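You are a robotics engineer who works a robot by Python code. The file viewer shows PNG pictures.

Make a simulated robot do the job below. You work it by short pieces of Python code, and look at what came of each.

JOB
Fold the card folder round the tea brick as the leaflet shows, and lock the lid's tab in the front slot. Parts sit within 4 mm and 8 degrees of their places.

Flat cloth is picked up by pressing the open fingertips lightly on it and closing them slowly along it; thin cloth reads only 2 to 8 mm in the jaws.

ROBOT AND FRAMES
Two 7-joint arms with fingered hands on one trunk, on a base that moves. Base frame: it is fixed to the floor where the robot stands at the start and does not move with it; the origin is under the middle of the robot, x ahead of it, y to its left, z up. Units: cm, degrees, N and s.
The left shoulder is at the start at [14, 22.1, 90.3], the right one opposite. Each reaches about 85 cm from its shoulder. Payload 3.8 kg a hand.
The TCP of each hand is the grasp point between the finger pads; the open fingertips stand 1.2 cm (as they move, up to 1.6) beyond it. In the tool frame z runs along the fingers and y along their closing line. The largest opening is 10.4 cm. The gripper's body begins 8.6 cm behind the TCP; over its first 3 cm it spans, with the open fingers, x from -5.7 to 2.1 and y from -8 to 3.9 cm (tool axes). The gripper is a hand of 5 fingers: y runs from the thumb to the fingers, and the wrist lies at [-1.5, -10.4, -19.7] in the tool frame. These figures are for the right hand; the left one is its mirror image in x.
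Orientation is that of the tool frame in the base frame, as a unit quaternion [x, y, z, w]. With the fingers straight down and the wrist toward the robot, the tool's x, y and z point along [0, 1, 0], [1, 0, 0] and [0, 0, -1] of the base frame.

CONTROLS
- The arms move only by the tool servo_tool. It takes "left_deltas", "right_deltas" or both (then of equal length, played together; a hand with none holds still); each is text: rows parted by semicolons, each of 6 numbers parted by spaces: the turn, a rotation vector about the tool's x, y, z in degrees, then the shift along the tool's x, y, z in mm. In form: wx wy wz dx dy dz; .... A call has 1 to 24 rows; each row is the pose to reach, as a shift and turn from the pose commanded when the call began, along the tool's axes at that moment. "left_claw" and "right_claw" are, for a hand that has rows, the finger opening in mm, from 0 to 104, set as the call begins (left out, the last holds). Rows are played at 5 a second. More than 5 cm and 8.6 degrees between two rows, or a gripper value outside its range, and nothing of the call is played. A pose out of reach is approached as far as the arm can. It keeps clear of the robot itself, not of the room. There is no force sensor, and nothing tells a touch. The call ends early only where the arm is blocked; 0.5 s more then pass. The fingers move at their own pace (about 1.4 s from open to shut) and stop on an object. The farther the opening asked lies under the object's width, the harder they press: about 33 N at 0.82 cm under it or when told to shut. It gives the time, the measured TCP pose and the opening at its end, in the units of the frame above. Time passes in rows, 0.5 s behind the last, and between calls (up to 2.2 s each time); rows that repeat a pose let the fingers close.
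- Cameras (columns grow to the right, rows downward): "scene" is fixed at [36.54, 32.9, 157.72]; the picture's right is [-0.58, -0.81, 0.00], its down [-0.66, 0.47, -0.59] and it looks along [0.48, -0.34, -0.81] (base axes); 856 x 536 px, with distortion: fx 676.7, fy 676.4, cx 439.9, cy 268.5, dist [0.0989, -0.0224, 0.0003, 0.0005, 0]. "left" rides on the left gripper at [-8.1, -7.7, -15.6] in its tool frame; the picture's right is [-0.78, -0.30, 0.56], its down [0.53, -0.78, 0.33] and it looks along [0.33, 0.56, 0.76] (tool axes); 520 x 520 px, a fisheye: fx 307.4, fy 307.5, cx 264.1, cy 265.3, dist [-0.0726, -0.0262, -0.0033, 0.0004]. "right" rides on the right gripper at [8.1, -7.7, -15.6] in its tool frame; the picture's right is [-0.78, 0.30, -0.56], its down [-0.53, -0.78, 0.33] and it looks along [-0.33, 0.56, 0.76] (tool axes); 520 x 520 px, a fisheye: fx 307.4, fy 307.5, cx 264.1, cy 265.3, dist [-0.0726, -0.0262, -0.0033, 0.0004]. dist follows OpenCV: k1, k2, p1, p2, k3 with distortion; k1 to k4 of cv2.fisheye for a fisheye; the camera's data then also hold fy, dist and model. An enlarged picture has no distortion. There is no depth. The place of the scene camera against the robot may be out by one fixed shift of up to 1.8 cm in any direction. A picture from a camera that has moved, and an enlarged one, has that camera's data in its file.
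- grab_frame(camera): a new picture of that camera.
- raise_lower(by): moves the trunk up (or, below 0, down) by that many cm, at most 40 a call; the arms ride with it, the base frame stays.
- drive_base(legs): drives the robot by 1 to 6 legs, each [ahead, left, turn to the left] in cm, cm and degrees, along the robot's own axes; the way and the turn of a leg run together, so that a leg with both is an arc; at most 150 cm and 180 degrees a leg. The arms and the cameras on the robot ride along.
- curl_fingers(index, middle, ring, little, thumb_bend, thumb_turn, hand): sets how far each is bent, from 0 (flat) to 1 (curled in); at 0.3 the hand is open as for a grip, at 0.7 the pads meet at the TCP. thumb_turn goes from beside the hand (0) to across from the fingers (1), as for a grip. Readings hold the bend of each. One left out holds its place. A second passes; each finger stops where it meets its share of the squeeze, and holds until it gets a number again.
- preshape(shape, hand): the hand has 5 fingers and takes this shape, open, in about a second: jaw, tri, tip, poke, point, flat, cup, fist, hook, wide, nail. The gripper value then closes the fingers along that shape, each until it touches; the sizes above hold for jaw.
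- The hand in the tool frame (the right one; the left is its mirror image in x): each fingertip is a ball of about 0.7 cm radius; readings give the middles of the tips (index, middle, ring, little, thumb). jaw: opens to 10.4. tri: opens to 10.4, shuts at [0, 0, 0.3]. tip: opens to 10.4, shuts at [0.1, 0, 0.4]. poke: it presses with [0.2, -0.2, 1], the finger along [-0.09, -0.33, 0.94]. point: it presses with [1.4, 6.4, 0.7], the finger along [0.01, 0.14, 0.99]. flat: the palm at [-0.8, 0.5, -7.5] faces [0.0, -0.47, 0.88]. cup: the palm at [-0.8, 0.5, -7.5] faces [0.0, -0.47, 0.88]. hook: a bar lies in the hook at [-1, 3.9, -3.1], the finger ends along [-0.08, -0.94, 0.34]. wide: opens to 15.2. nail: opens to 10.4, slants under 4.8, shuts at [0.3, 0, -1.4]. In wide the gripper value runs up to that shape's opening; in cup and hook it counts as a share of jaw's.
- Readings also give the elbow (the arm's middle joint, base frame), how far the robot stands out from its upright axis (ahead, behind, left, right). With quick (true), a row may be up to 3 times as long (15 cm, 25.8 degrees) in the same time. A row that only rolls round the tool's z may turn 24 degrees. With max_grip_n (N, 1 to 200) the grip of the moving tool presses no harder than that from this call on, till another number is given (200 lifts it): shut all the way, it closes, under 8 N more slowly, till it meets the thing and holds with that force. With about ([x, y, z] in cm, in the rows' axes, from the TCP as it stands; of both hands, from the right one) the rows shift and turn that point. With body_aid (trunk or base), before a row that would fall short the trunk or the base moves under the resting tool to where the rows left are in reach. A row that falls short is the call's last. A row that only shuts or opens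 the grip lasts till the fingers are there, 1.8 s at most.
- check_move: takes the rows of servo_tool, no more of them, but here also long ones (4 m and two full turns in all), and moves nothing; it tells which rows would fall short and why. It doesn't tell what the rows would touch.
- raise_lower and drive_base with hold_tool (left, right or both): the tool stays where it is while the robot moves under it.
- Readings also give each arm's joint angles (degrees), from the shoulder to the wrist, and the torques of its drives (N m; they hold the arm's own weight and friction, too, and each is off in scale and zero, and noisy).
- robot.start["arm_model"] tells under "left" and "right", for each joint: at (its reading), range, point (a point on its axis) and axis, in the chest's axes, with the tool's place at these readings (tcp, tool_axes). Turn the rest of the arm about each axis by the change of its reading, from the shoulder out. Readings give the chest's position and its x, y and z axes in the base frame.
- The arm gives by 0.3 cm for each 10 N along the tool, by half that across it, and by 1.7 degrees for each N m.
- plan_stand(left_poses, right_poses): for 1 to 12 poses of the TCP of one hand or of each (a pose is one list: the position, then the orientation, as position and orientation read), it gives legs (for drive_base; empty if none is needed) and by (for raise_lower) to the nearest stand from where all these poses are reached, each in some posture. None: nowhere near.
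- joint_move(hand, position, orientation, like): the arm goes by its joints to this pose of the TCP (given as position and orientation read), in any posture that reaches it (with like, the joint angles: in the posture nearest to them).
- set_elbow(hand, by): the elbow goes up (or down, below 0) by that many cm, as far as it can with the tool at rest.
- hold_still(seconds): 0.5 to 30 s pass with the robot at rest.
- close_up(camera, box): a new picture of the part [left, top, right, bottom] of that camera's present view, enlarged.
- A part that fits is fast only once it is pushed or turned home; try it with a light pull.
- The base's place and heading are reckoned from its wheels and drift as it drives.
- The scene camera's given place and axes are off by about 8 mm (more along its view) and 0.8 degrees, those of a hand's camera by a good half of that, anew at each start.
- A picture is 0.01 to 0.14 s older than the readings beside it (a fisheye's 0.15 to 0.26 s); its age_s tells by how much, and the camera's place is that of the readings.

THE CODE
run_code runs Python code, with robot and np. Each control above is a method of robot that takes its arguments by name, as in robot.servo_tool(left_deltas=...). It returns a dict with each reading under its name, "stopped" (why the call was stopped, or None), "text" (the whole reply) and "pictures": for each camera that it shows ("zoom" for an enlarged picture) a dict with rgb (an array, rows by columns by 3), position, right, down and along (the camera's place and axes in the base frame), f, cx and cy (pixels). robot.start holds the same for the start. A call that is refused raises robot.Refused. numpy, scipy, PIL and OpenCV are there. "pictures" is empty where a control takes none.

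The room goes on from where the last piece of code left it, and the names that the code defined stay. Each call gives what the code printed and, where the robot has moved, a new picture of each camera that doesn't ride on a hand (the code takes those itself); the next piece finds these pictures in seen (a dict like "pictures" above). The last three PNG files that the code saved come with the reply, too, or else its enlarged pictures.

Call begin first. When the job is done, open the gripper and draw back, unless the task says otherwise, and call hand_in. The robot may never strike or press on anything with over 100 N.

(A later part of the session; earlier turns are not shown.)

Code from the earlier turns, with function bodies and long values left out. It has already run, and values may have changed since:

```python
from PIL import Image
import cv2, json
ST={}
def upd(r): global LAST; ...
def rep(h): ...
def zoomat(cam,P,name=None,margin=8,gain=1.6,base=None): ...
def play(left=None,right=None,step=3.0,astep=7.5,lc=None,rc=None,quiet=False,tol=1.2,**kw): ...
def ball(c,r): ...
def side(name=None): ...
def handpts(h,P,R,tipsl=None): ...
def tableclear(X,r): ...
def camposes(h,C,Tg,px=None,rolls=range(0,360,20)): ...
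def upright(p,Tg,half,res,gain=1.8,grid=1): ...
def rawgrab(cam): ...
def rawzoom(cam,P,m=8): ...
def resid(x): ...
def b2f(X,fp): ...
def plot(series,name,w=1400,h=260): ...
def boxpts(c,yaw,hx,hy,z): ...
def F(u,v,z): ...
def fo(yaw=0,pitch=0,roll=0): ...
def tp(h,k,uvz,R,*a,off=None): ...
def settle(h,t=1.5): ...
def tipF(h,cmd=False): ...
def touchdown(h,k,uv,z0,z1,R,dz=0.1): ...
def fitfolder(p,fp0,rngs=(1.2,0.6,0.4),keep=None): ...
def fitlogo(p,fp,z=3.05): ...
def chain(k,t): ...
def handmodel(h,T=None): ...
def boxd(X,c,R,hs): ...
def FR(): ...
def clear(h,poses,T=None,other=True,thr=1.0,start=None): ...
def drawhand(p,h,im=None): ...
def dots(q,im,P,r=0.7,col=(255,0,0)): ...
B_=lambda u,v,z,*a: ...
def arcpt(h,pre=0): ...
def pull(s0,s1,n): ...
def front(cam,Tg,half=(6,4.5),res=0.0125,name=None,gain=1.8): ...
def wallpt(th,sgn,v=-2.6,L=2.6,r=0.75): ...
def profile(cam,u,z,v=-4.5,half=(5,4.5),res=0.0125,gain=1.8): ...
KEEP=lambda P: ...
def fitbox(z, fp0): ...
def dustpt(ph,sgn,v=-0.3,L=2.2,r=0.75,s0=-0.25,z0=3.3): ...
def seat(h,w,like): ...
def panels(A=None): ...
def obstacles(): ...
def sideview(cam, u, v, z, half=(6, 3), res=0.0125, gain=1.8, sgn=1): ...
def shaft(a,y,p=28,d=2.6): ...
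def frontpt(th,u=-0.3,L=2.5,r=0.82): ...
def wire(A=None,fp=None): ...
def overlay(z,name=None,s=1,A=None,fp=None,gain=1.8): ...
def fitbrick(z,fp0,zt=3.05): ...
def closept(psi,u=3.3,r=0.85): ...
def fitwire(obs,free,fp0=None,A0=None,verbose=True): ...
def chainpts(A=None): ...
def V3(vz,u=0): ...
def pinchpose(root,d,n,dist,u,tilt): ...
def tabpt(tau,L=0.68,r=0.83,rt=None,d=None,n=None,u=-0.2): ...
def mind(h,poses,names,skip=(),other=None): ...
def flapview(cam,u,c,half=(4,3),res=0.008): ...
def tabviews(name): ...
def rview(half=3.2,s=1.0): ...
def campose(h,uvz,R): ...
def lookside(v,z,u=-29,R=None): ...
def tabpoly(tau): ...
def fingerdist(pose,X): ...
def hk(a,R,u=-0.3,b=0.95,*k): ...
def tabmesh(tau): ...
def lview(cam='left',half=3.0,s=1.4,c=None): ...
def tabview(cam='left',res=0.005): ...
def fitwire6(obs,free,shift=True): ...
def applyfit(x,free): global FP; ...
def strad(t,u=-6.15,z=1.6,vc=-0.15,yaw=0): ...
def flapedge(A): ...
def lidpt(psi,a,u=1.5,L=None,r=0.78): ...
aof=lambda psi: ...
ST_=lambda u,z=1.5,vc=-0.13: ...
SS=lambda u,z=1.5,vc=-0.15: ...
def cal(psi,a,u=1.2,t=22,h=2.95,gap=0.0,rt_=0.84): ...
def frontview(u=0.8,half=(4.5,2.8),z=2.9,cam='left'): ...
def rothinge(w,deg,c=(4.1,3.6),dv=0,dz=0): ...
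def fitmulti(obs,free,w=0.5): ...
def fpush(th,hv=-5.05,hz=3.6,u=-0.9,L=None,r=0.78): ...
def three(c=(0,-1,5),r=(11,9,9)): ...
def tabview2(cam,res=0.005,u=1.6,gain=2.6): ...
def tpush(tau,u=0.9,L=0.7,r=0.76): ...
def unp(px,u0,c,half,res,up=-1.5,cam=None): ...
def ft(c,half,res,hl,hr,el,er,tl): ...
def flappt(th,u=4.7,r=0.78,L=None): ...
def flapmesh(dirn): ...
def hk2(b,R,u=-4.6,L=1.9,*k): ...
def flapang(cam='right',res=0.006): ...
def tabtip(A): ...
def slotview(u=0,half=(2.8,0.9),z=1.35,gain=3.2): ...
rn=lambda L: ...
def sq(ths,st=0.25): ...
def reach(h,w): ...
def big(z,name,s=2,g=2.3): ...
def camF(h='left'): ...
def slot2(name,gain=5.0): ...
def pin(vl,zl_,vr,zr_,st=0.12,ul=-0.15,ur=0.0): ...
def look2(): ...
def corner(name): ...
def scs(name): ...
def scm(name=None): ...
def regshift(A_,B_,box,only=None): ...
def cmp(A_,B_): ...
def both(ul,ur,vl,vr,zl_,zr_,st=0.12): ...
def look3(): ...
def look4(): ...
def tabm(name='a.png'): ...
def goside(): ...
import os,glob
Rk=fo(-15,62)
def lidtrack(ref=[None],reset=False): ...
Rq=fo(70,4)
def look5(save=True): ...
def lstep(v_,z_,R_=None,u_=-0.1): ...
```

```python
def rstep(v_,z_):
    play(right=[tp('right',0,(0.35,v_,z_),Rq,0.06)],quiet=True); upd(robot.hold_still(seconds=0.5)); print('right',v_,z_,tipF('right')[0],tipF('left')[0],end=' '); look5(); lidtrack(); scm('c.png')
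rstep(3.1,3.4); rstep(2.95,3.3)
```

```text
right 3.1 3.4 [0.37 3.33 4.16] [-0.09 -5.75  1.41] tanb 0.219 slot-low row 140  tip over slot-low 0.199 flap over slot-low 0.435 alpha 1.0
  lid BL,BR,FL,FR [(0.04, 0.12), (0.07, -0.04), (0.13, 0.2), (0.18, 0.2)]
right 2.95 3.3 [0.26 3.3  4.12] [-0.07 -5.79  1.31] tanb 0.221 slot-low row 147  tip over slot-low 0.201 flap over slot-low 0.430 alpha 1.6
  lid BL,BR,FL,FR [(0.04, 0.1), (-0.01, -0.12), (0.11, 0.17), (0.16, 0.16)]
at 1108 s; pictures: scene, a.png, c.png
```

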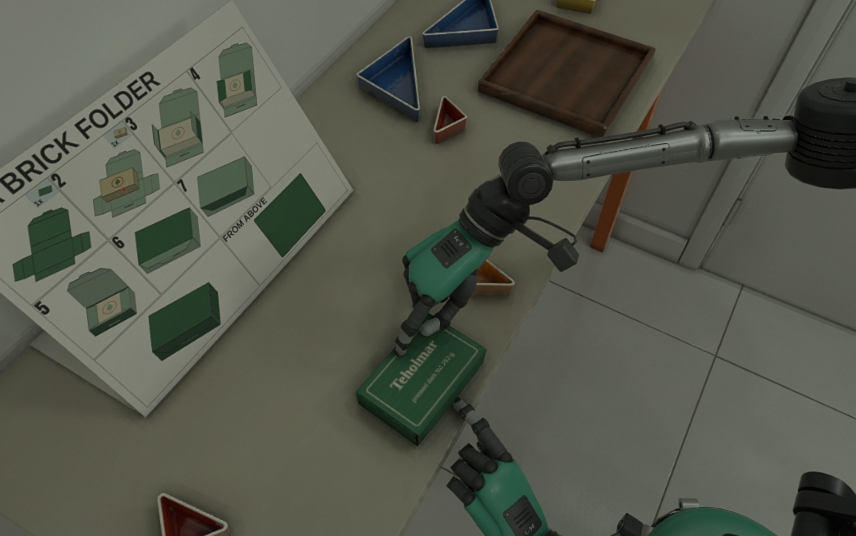

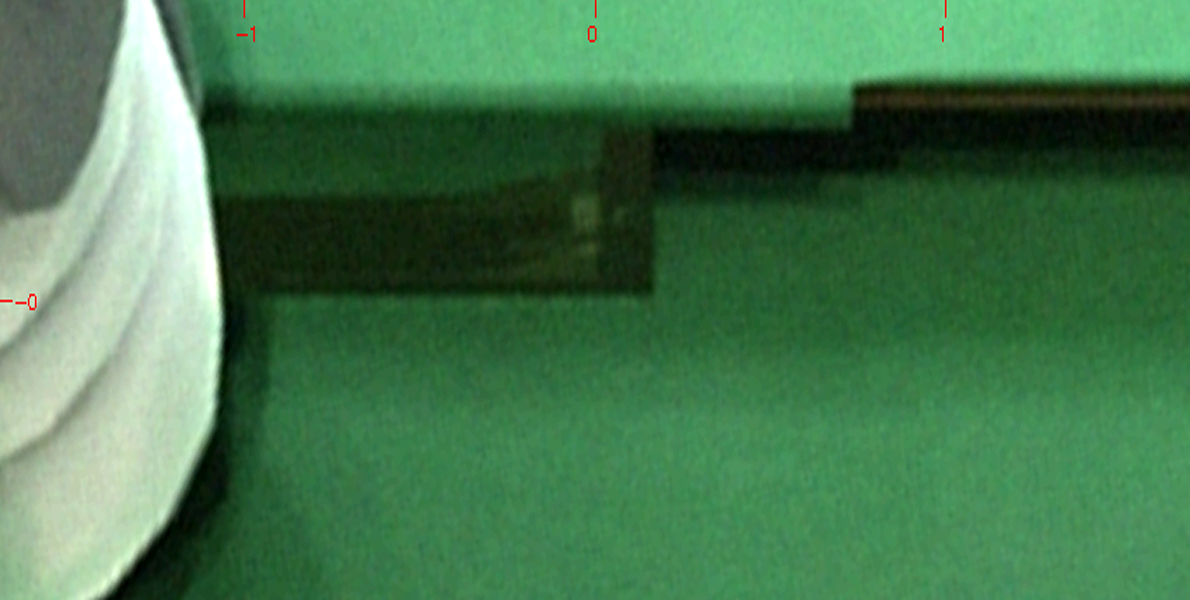

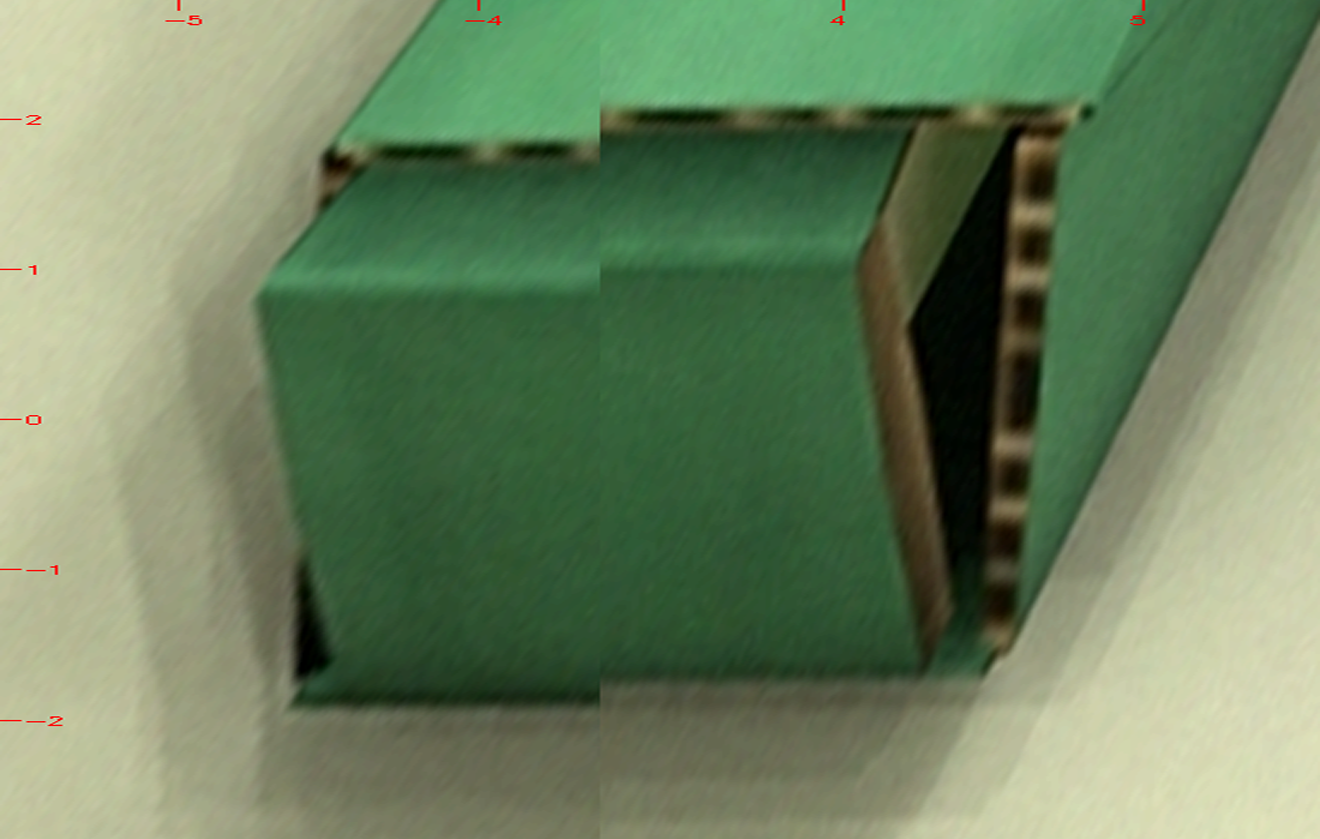

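```python
print(ST['right_joint torques'],ST['left_joint torques'])
rstep(2.75,3.25); rstep(2.55,3.2); print(ST['right_joint torques'],ST['left_joint torques'], ST['right_fingertips'][0], ST['left_fingertips'][0]); rep('right'); rep('left')
```

```text
[10.44, -1.1, 3.18, 3.04, -0.05, -1.15, -0.2] [8.6, -3.85, -0.4, 9.77, 0.57, -1.61, 0.23]
right 2.75 3.25 [0.31 3.09 4.07] [-0.08 -5.8   1.31] tanb 0.221 slot-low row 161  tip over slot-low 0.207 flap over slot-low 0.429 alpha 2.2
  lid BL,BR,FL,FR [(0.03, 0.07), (0.46, -0.51), (0.09, 0.14), (0.13, 0.12)]
right 2.55 3.2 [0.34 2.89 4.14] [-0.08 -5.81  1.3 ] tanb 0.222 slot-low row 168  tip over slot-low 0.213 flap over slot-low 0.429 alpha 2.7
  lid BL,BR,FL,FR [(0.03, 0.03), (0.39, -0.66), (0.07, 0.08), (0.1, 0.06)]
[8.51, -1.16, 2.01, 2.85, -0.15, -1.55, -0.26] [9.19, -3.58, -0.33, 10.2, 0.61, -1.82, 0.24] [1.35, 6.33, 0.02] [-1.43, 6.2, 0.03]
right T [ 68.86 -24.77  81.41] err [0.22 0.05 0.65] rot [ 1.67 -0.79 -0.78] open 9.59 q [ 72.  30. -74.  70.  91. -47. -35.]
left T [ 59.8  -14.71  73.73] err [-0.09  0.06 -0.07] rot [-0.04 -0.09 -0.17] open 9.6 q [  -4.   -2.  -10.   85.  153.  -28. -157.]
at 1111 s; pictures: scene, a.png, c.png
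```

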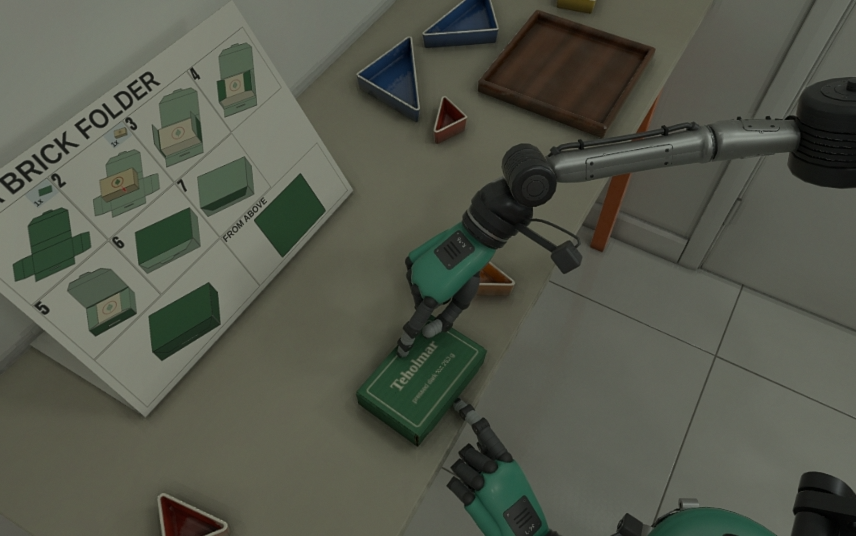

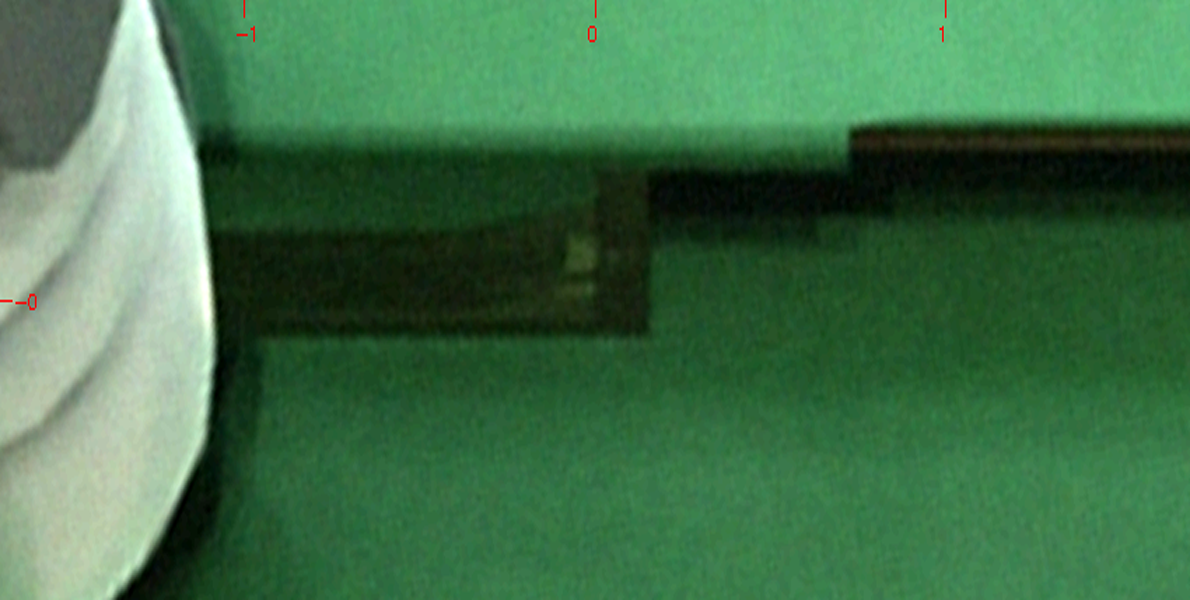

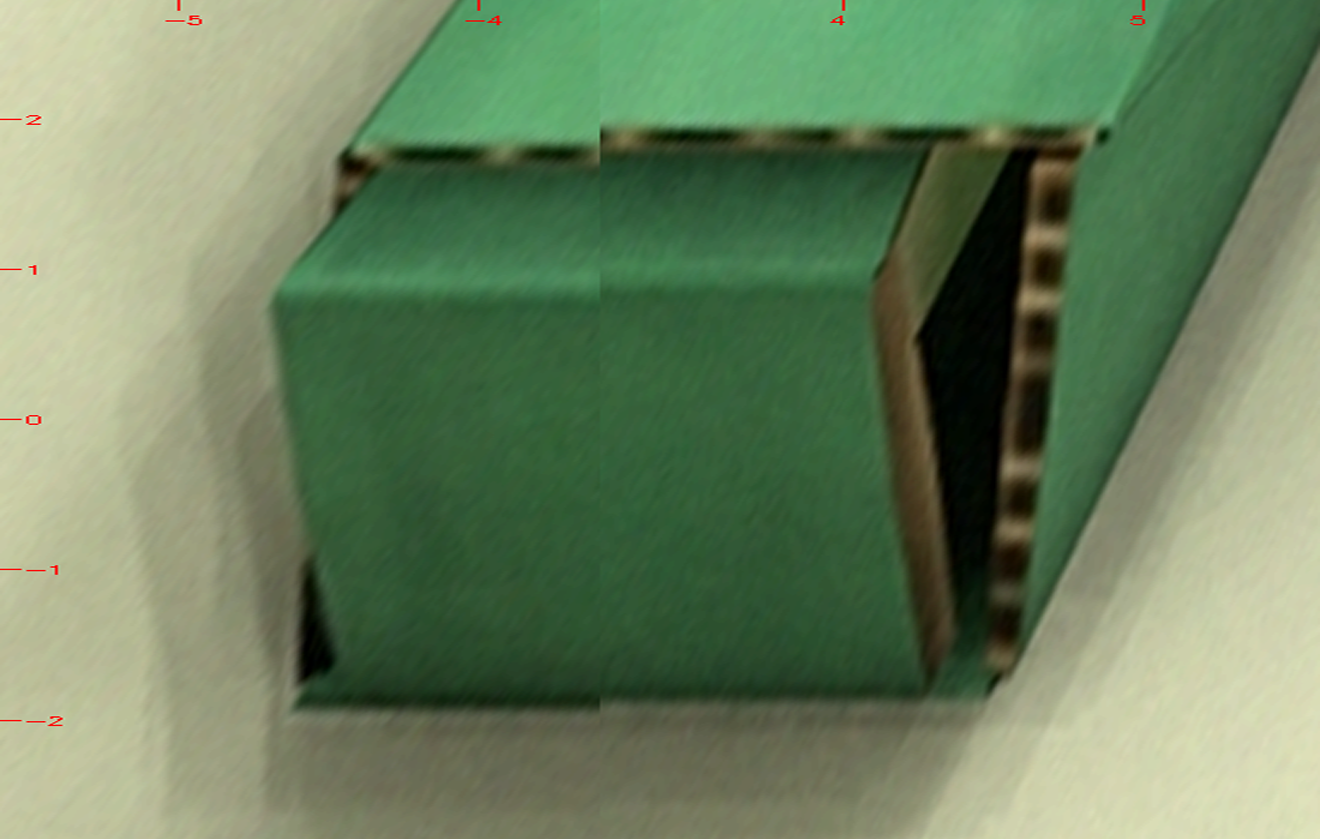

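```python
play(left=[tp('left',0,(-0.1,-5.8,0.86),Rk,0.08),tp('left',0,(-0.1,-6.3,0.86),Rk,0.2)],right=[tp('right',0,(0.35,2.9,3.5),Rq,0.06),tp('right',0,(0.3,2.9,3.8),Rq,0.1)],quiet=True); upd(robot.hold_still(seconds=0.5)); look5(); lidtrack(); scm('c.png')
ims=[]
for k in ('z1','zf','zb','L0','L1','R1','zg','z2','zr1','zb0','zb1','zr'):
    im=np.clip(globals()[k]['rgb']*1.7,0,255).astype(np.uint8); im=cv2.resize(im,(int(im.shape[1]*400/im.shape[0]),400),interpolation=cv2.INTER_AREA); cv2.putText(im,k,(5,20),0,0.7,(255,0,0),2); ims.append(im)
Image.fromarray(np.concatenate(ims[:3],1)).save('a.png'); Image.fromarray(np.concatenate([np.concatenate(ims[3+3*i:6+3*i],1) for i in range(3)],0)).save('b.png')
```

```text
tanb 0.237 slot-low row 224  tip over slot-low 0.161 flap over slot-low 0.354 alpha 5.3
  lid BL,BR,FL,FR [(0.04, -0.09), (-0.07, -0.39), (0.05, -0.09), (0.05, -0.07)]
at 1115 s; pictures: scene, c.png, a.png, b.png
```

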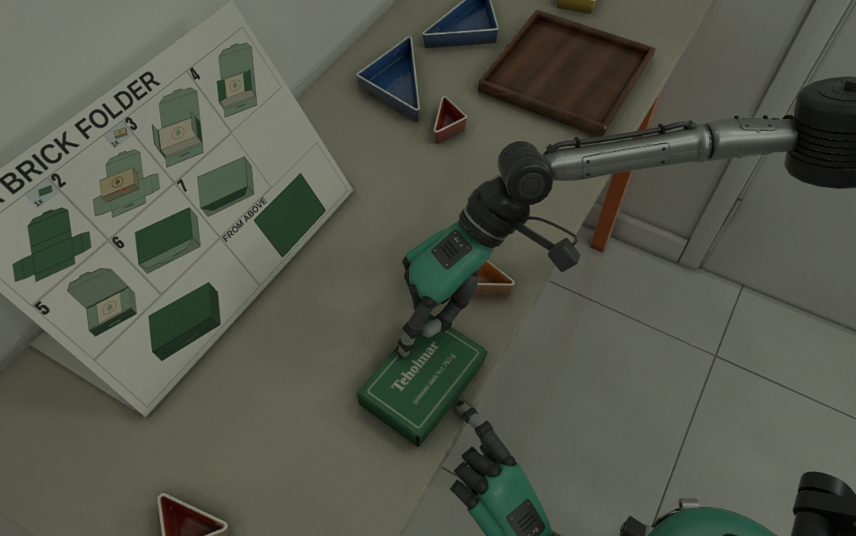

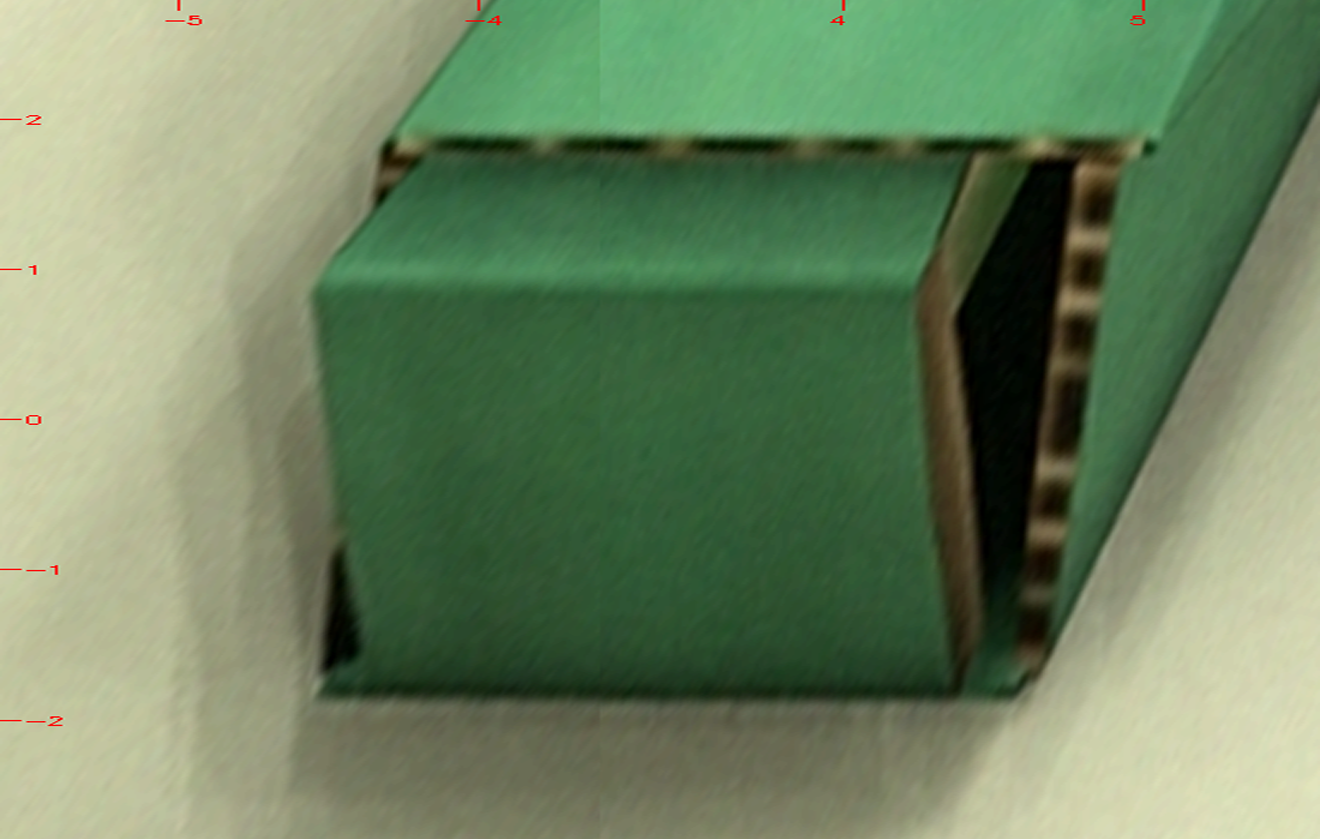

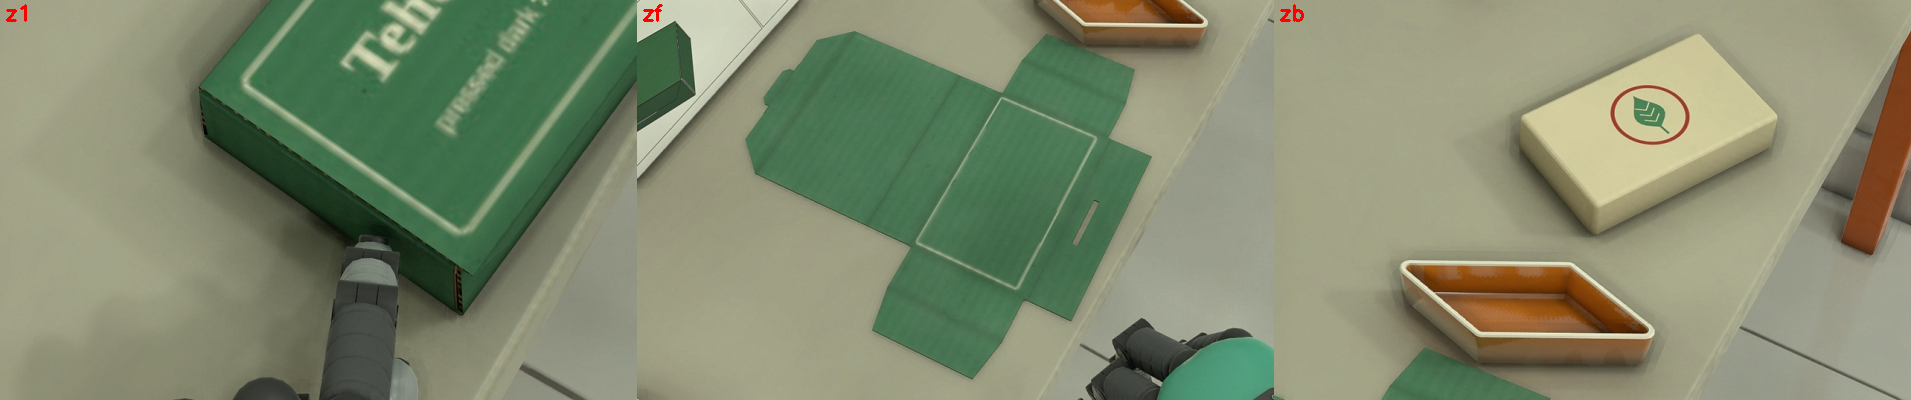

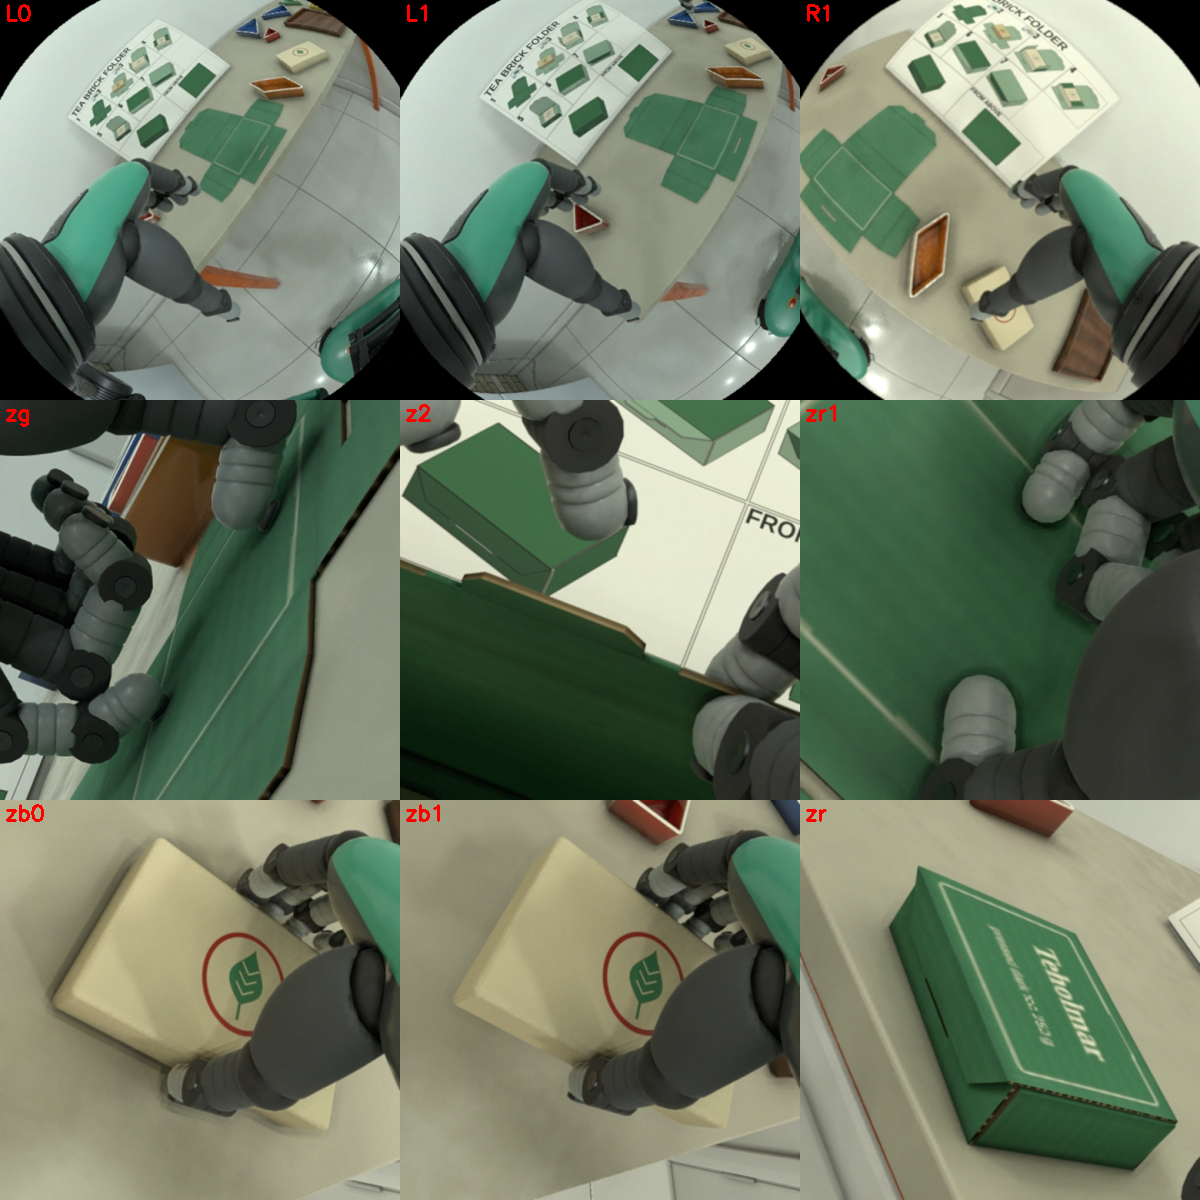

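```python
Rq2=fo(70,4,14)
w=[tp('right',0,(0.3,3.0,4.3),Rq,0.15),tp('right',0,(0.2,3.2,5.5),Rq,0.5),tp('right',0,(0.2,4.4,5.5),Rq2),tp('right',0,(0.2,4.4,4.6),Rq2,0.3)]
w2=[tp('right',0,(0.2,4.38,4.1),Rq2,0.12),tp('right',0,(0.35,4.15,3.5),Rq2,0.1)]
print(reach('right',w+w2)); clear('right',w+w2+[tp('right',0,(0.35,3.7,2.9),Rq2)],thr=1.0)
play(right=w); upd(robot.hold_still(seconds=0.5)); print(tipF('right')[0]); look5(); lidtrack(reset=True); scm('c.png'); big(zoomat('scene',ball(F(0,1,3),8)),'b.png',1.4,2.1)
```

```text
True
right clearance {('brick', 'i3'): -0.41, ('brick', 'i3T'): -0.83, ('back', 'i3'): -0.38, ('back', 'i3T'): -0.62, ('lid', 'i3'): -0.64, ('lid', 'i3T'): -0.73, ('lid', 'i2'): 0.13, ('back', 'i2'): 0.22, ('brick', 'i2'): 0.8}
right T [ 70.29 -24.83  81.94] err [-0.1  -0.01  0.11] rot [0.01 0.13 0.04] open 9.59 q [ 75.  18. -69.  44. 105. -62. -47.]
[0.31 4.27 4.81]
tanb 0.242 slot-low row 219  tip over slot-low 0.165 flap over slot-low 0.358 alpha 5.5
at 1118 s; pictures: scene, a.png, c.png, b.png
```

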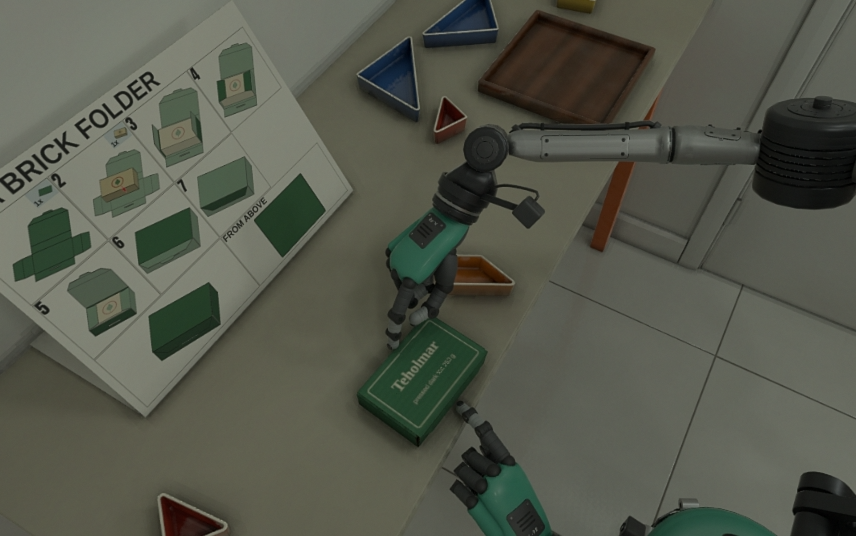

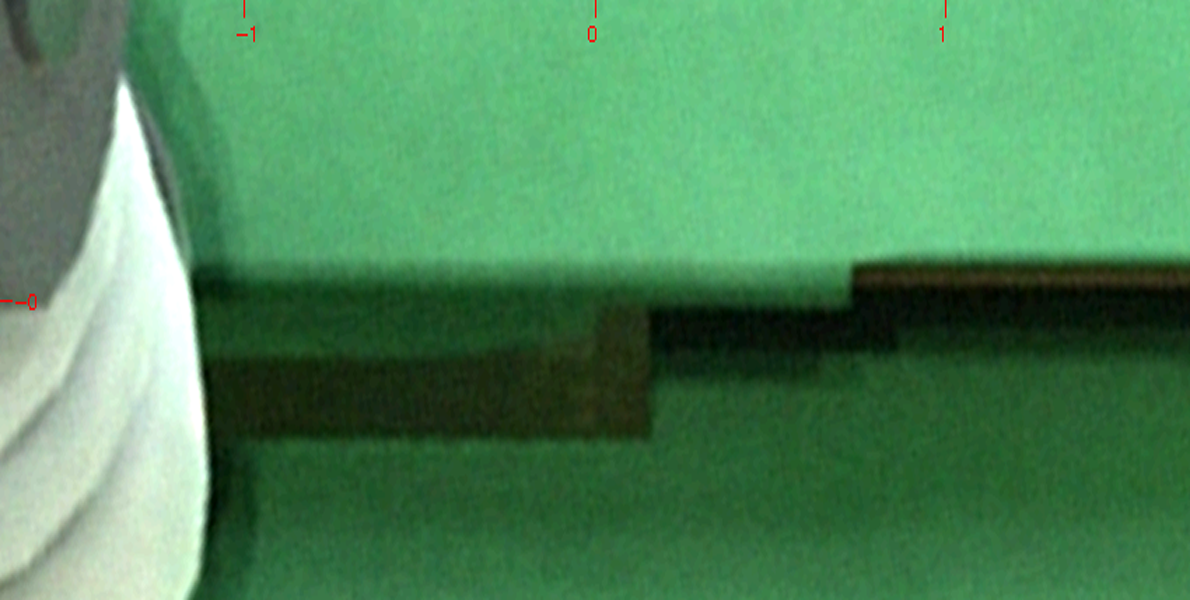

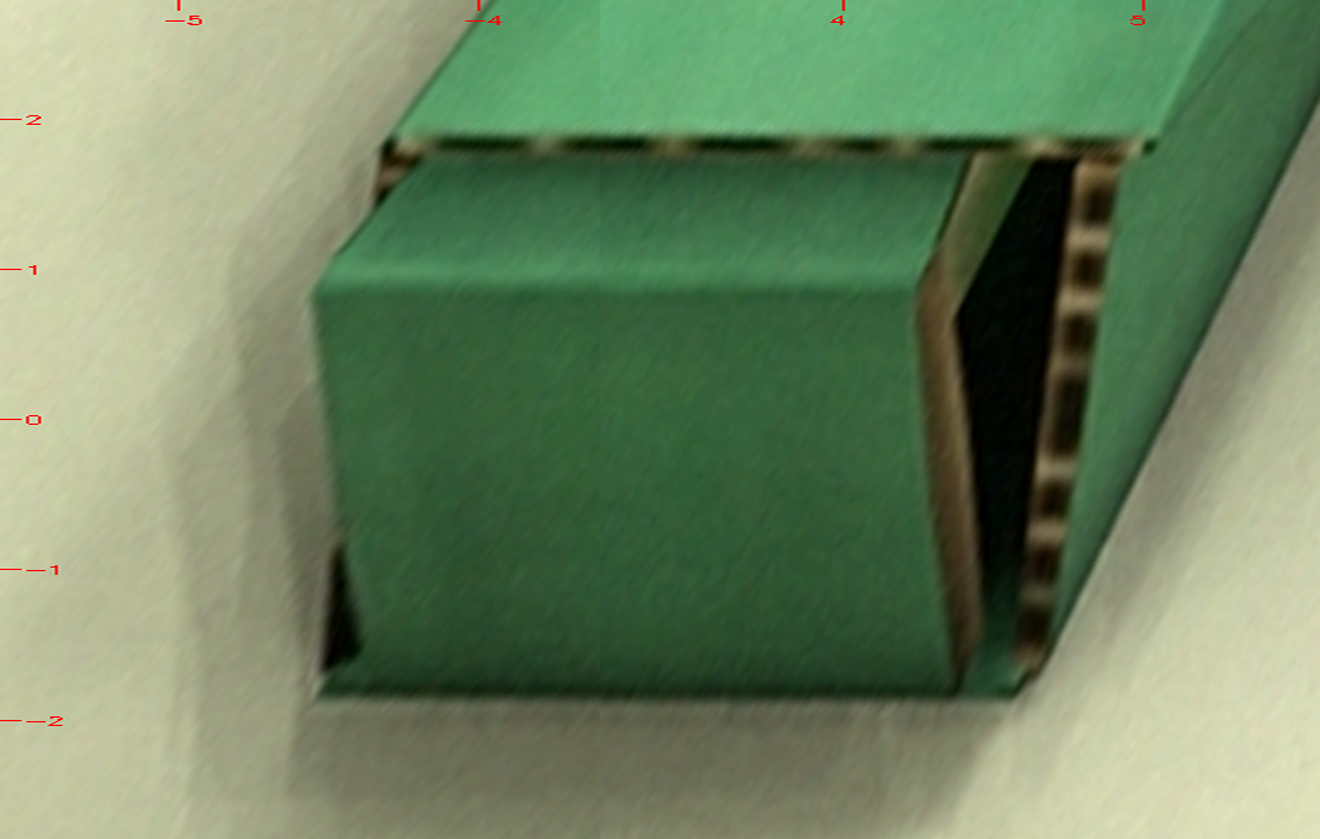

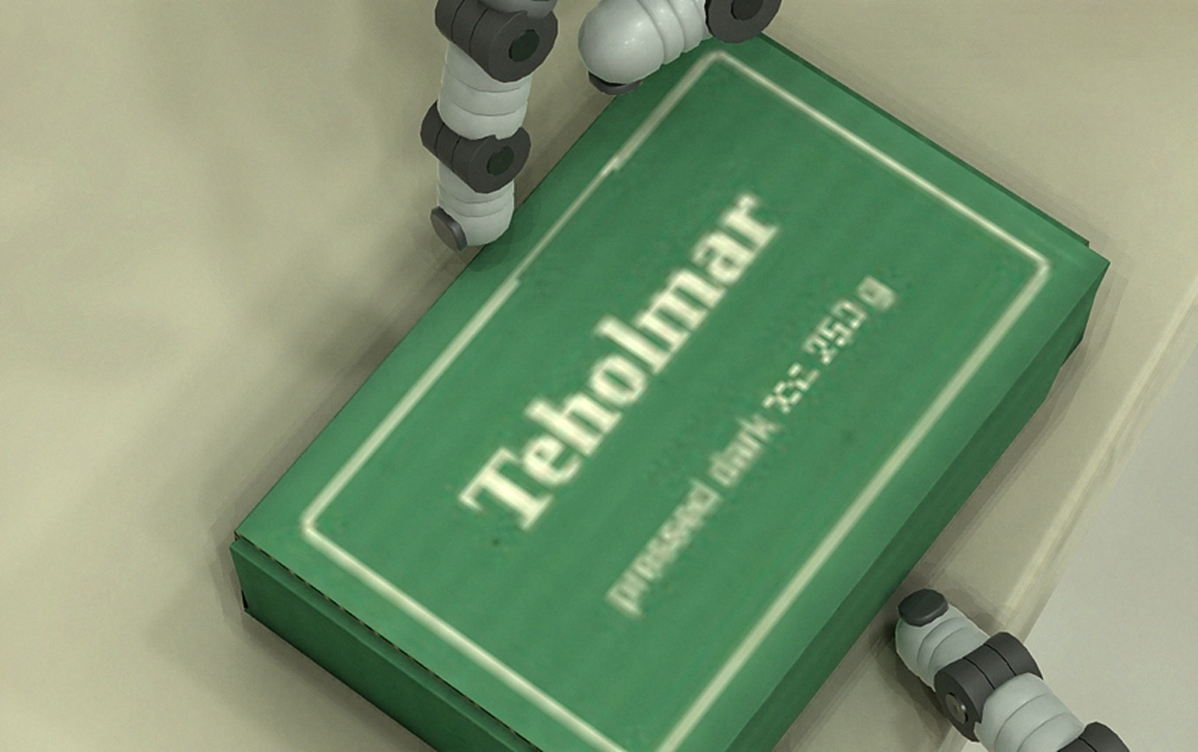

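```python
def rstep(v_,z_,u_=0.35):
    play(right=[tp('right',0,(u_,v_,z_),Rq2,0.08)],quiet=True); upd(robot.hold_still(seconds=0.5)); print('right',v_,z_,tipF('right')[0],tipF('left')[0],end=' '); look5(); lidtrack(); scm('c.png'); rep('right')
print(ST['right_joint torques'])
rstep(4.48,4.4,0.2); rstep(4.45,3.9,0.25); rstep(4.2,3.45); rstep(3.95,3.1,0.45); print(ST['right_joint torques'],ST['right_fingertips'][0]); big(zoomat('scene',ball(F(0,1,3),8)),'b.png',1.4,2.1); os.remove('a.png')
```

```text
[18.18, -0.87, 6.66, 3.14, 0.45, 0.1, -0.06]
right 4.48 4.4 [0.41 4.54 4.53] [-0.15 -6.18  0.87] tanb 0.242 slot-low row 218  tip over slot-low 0.166 flap over slot-low 0.362 alpha 5.3
  lid BL,BR,FL,FR [(0.0, 0.0), (-0.02, -0.03), (0.0, 0.0), (0.0, 0.0)]
right T [ 70.54 -24.97  81.65] err [ 0.08 -0.14  0.02] rot [-0.05  0.02  0.04] open 9.59 q [ 75.  18. -69.  44. 105. -62. -47.]
right 4.45 3.9 [0.3 4.4 4.1] [-0.14 -6.19  0.88] tanb 0.241 slot-low row 217  tip over slot-low 0.219 flap over slot-low 0.417 alpha 5.1
  lid BL,BR,FL,FR [(0.0, 0.0), (-0.9, -0.01), (0.01, 0.01), (0.02, 0.01)]
right T [ 70.41 -24.82  81.19] err [-0.01  0.06  0.06] rot [ 0.25 -0.1  -0.23] open 0.0 q [ 74.  18. -69.  44. 105. -62. -48.]
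right 4.2 3.45 [0.43 4.23 3.49] [-0.16 -6.24  0.9 ] tanb 0.243 slot-low row 188  tip over slot-low 0.220 flap over slot-low 0.442 alpha 3.5
  lid BL,BR,FL,FR [(0.07, -0.43), (-0.43, -0.66), (-0.07, -0.42), (-0.06, -0.66)]
right T [ 70.22 -24.91  80.63] err [ 0.05  0.04 -0.05] rot [ 0.25 -0.1  -0.23] open 9.58 q [ 74.  18. -69.  44. 105. -61. -48.]
right 3.95 3.1 [0.55 4.09 3.27] [-0.07 -6.22  0.9 ] tanb 0.237 slot-low row 201  tip over slot-low 0.216 flap over slot-low 0.445 alpha 2.6
  lid BL,BR,FL,FR [(0.08, -0.47), (-0.9, -0.76), (-0.07, -0.46), (-0.07, -0.74)]
right T [ 69.94 -25.03  80.36] err [ 0.03 -0.01  0.03] rot [ 0.39 -0.04 -0.35] open 9.59 q [ 73.  19. -69.  46. 105. -60. -47.]
[15.77, -1.67, 5.24, 3.24, 0.32, -0.69, -0.15] [1.33, 6.29, -0.02]
at 1126 s; pictures: scene, c.png, b.png
```

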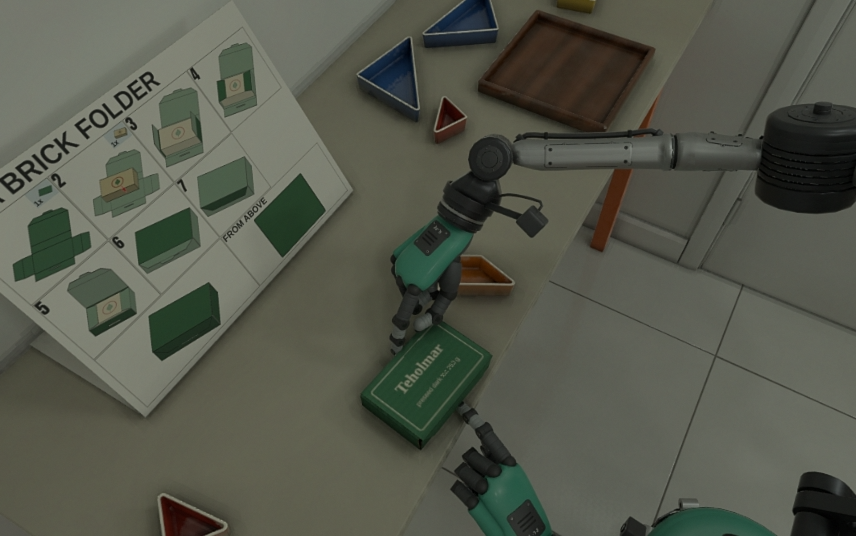

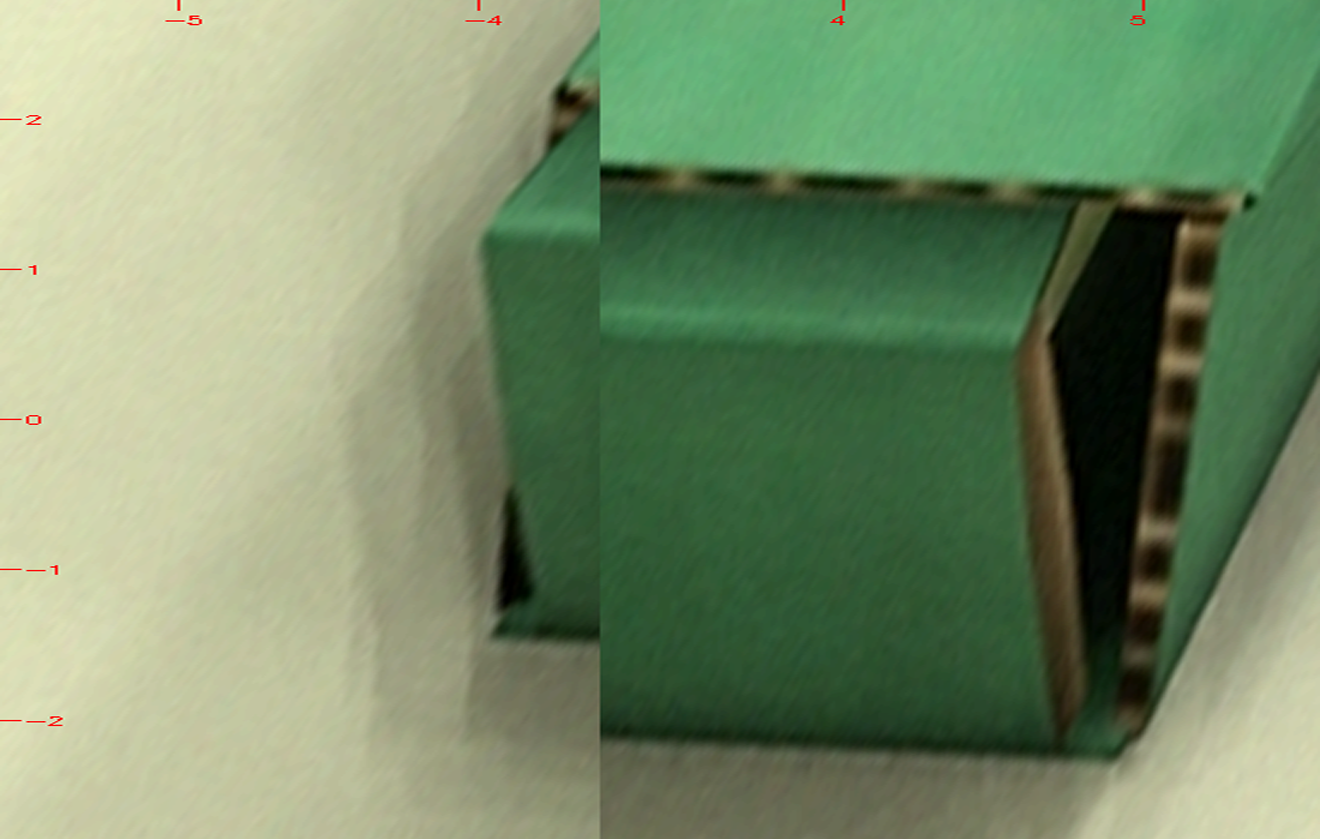

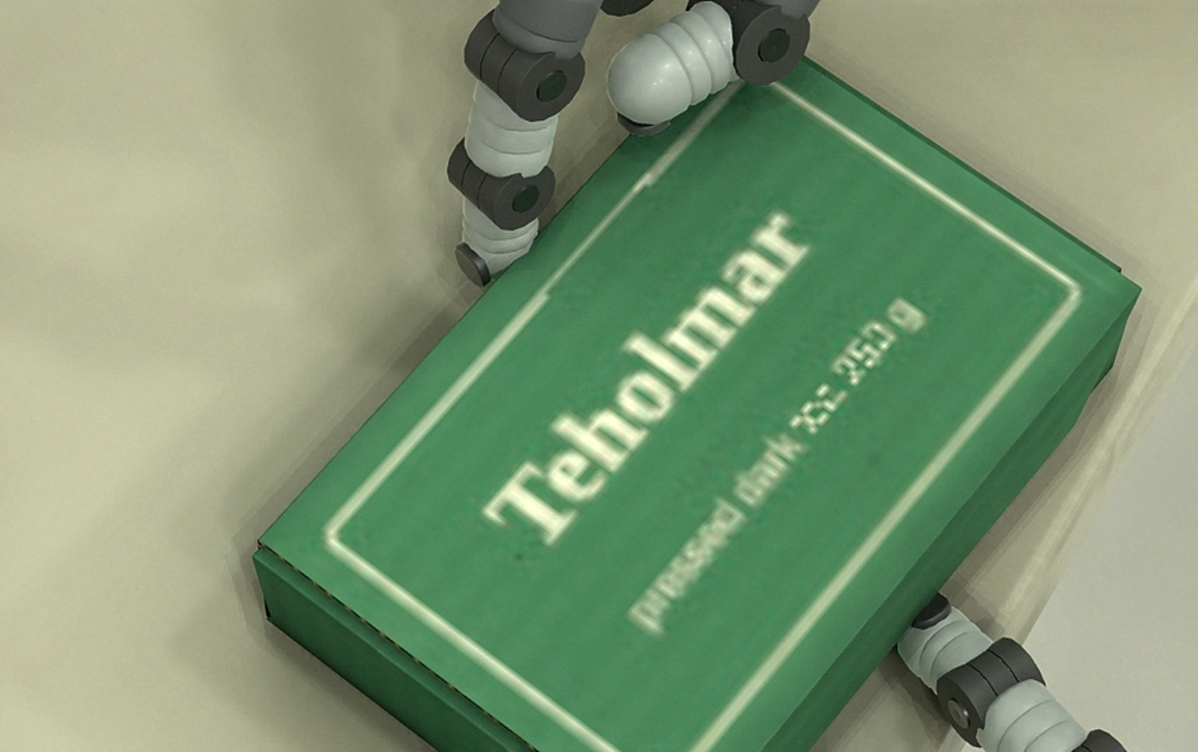

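```python
look5(); rep('left'); print(ST['left_joint torques'],ST['left_fingertips'][0]); big(zoomat('left',ball(F(1,-5.3,1.8),6)),'b.png',2,2.6); big(zoomat('right',ball(F(0,-2,2),9)),'c.png',2,2.2)
```

```text
tanb 0.237 slot-low row 201  tip over slot-low 0.219 flap over slot-low 0.447 alpha 2.7
left T [ 59.4  -14.75  73.33] err [ 0.04 -0.05  0.09] rot [-0.18 -0.15 -0.15] open 0.0 q [  -5.   -2.  -10.   84.  152.  -29. -158.]
[6.48, -2.48, -0.11, 7.36, 0.31, -0.76, 0.14] [-1.37, 6.18, 0.0]
at 1126 s; pictures: a.png, b.png, c.png
```

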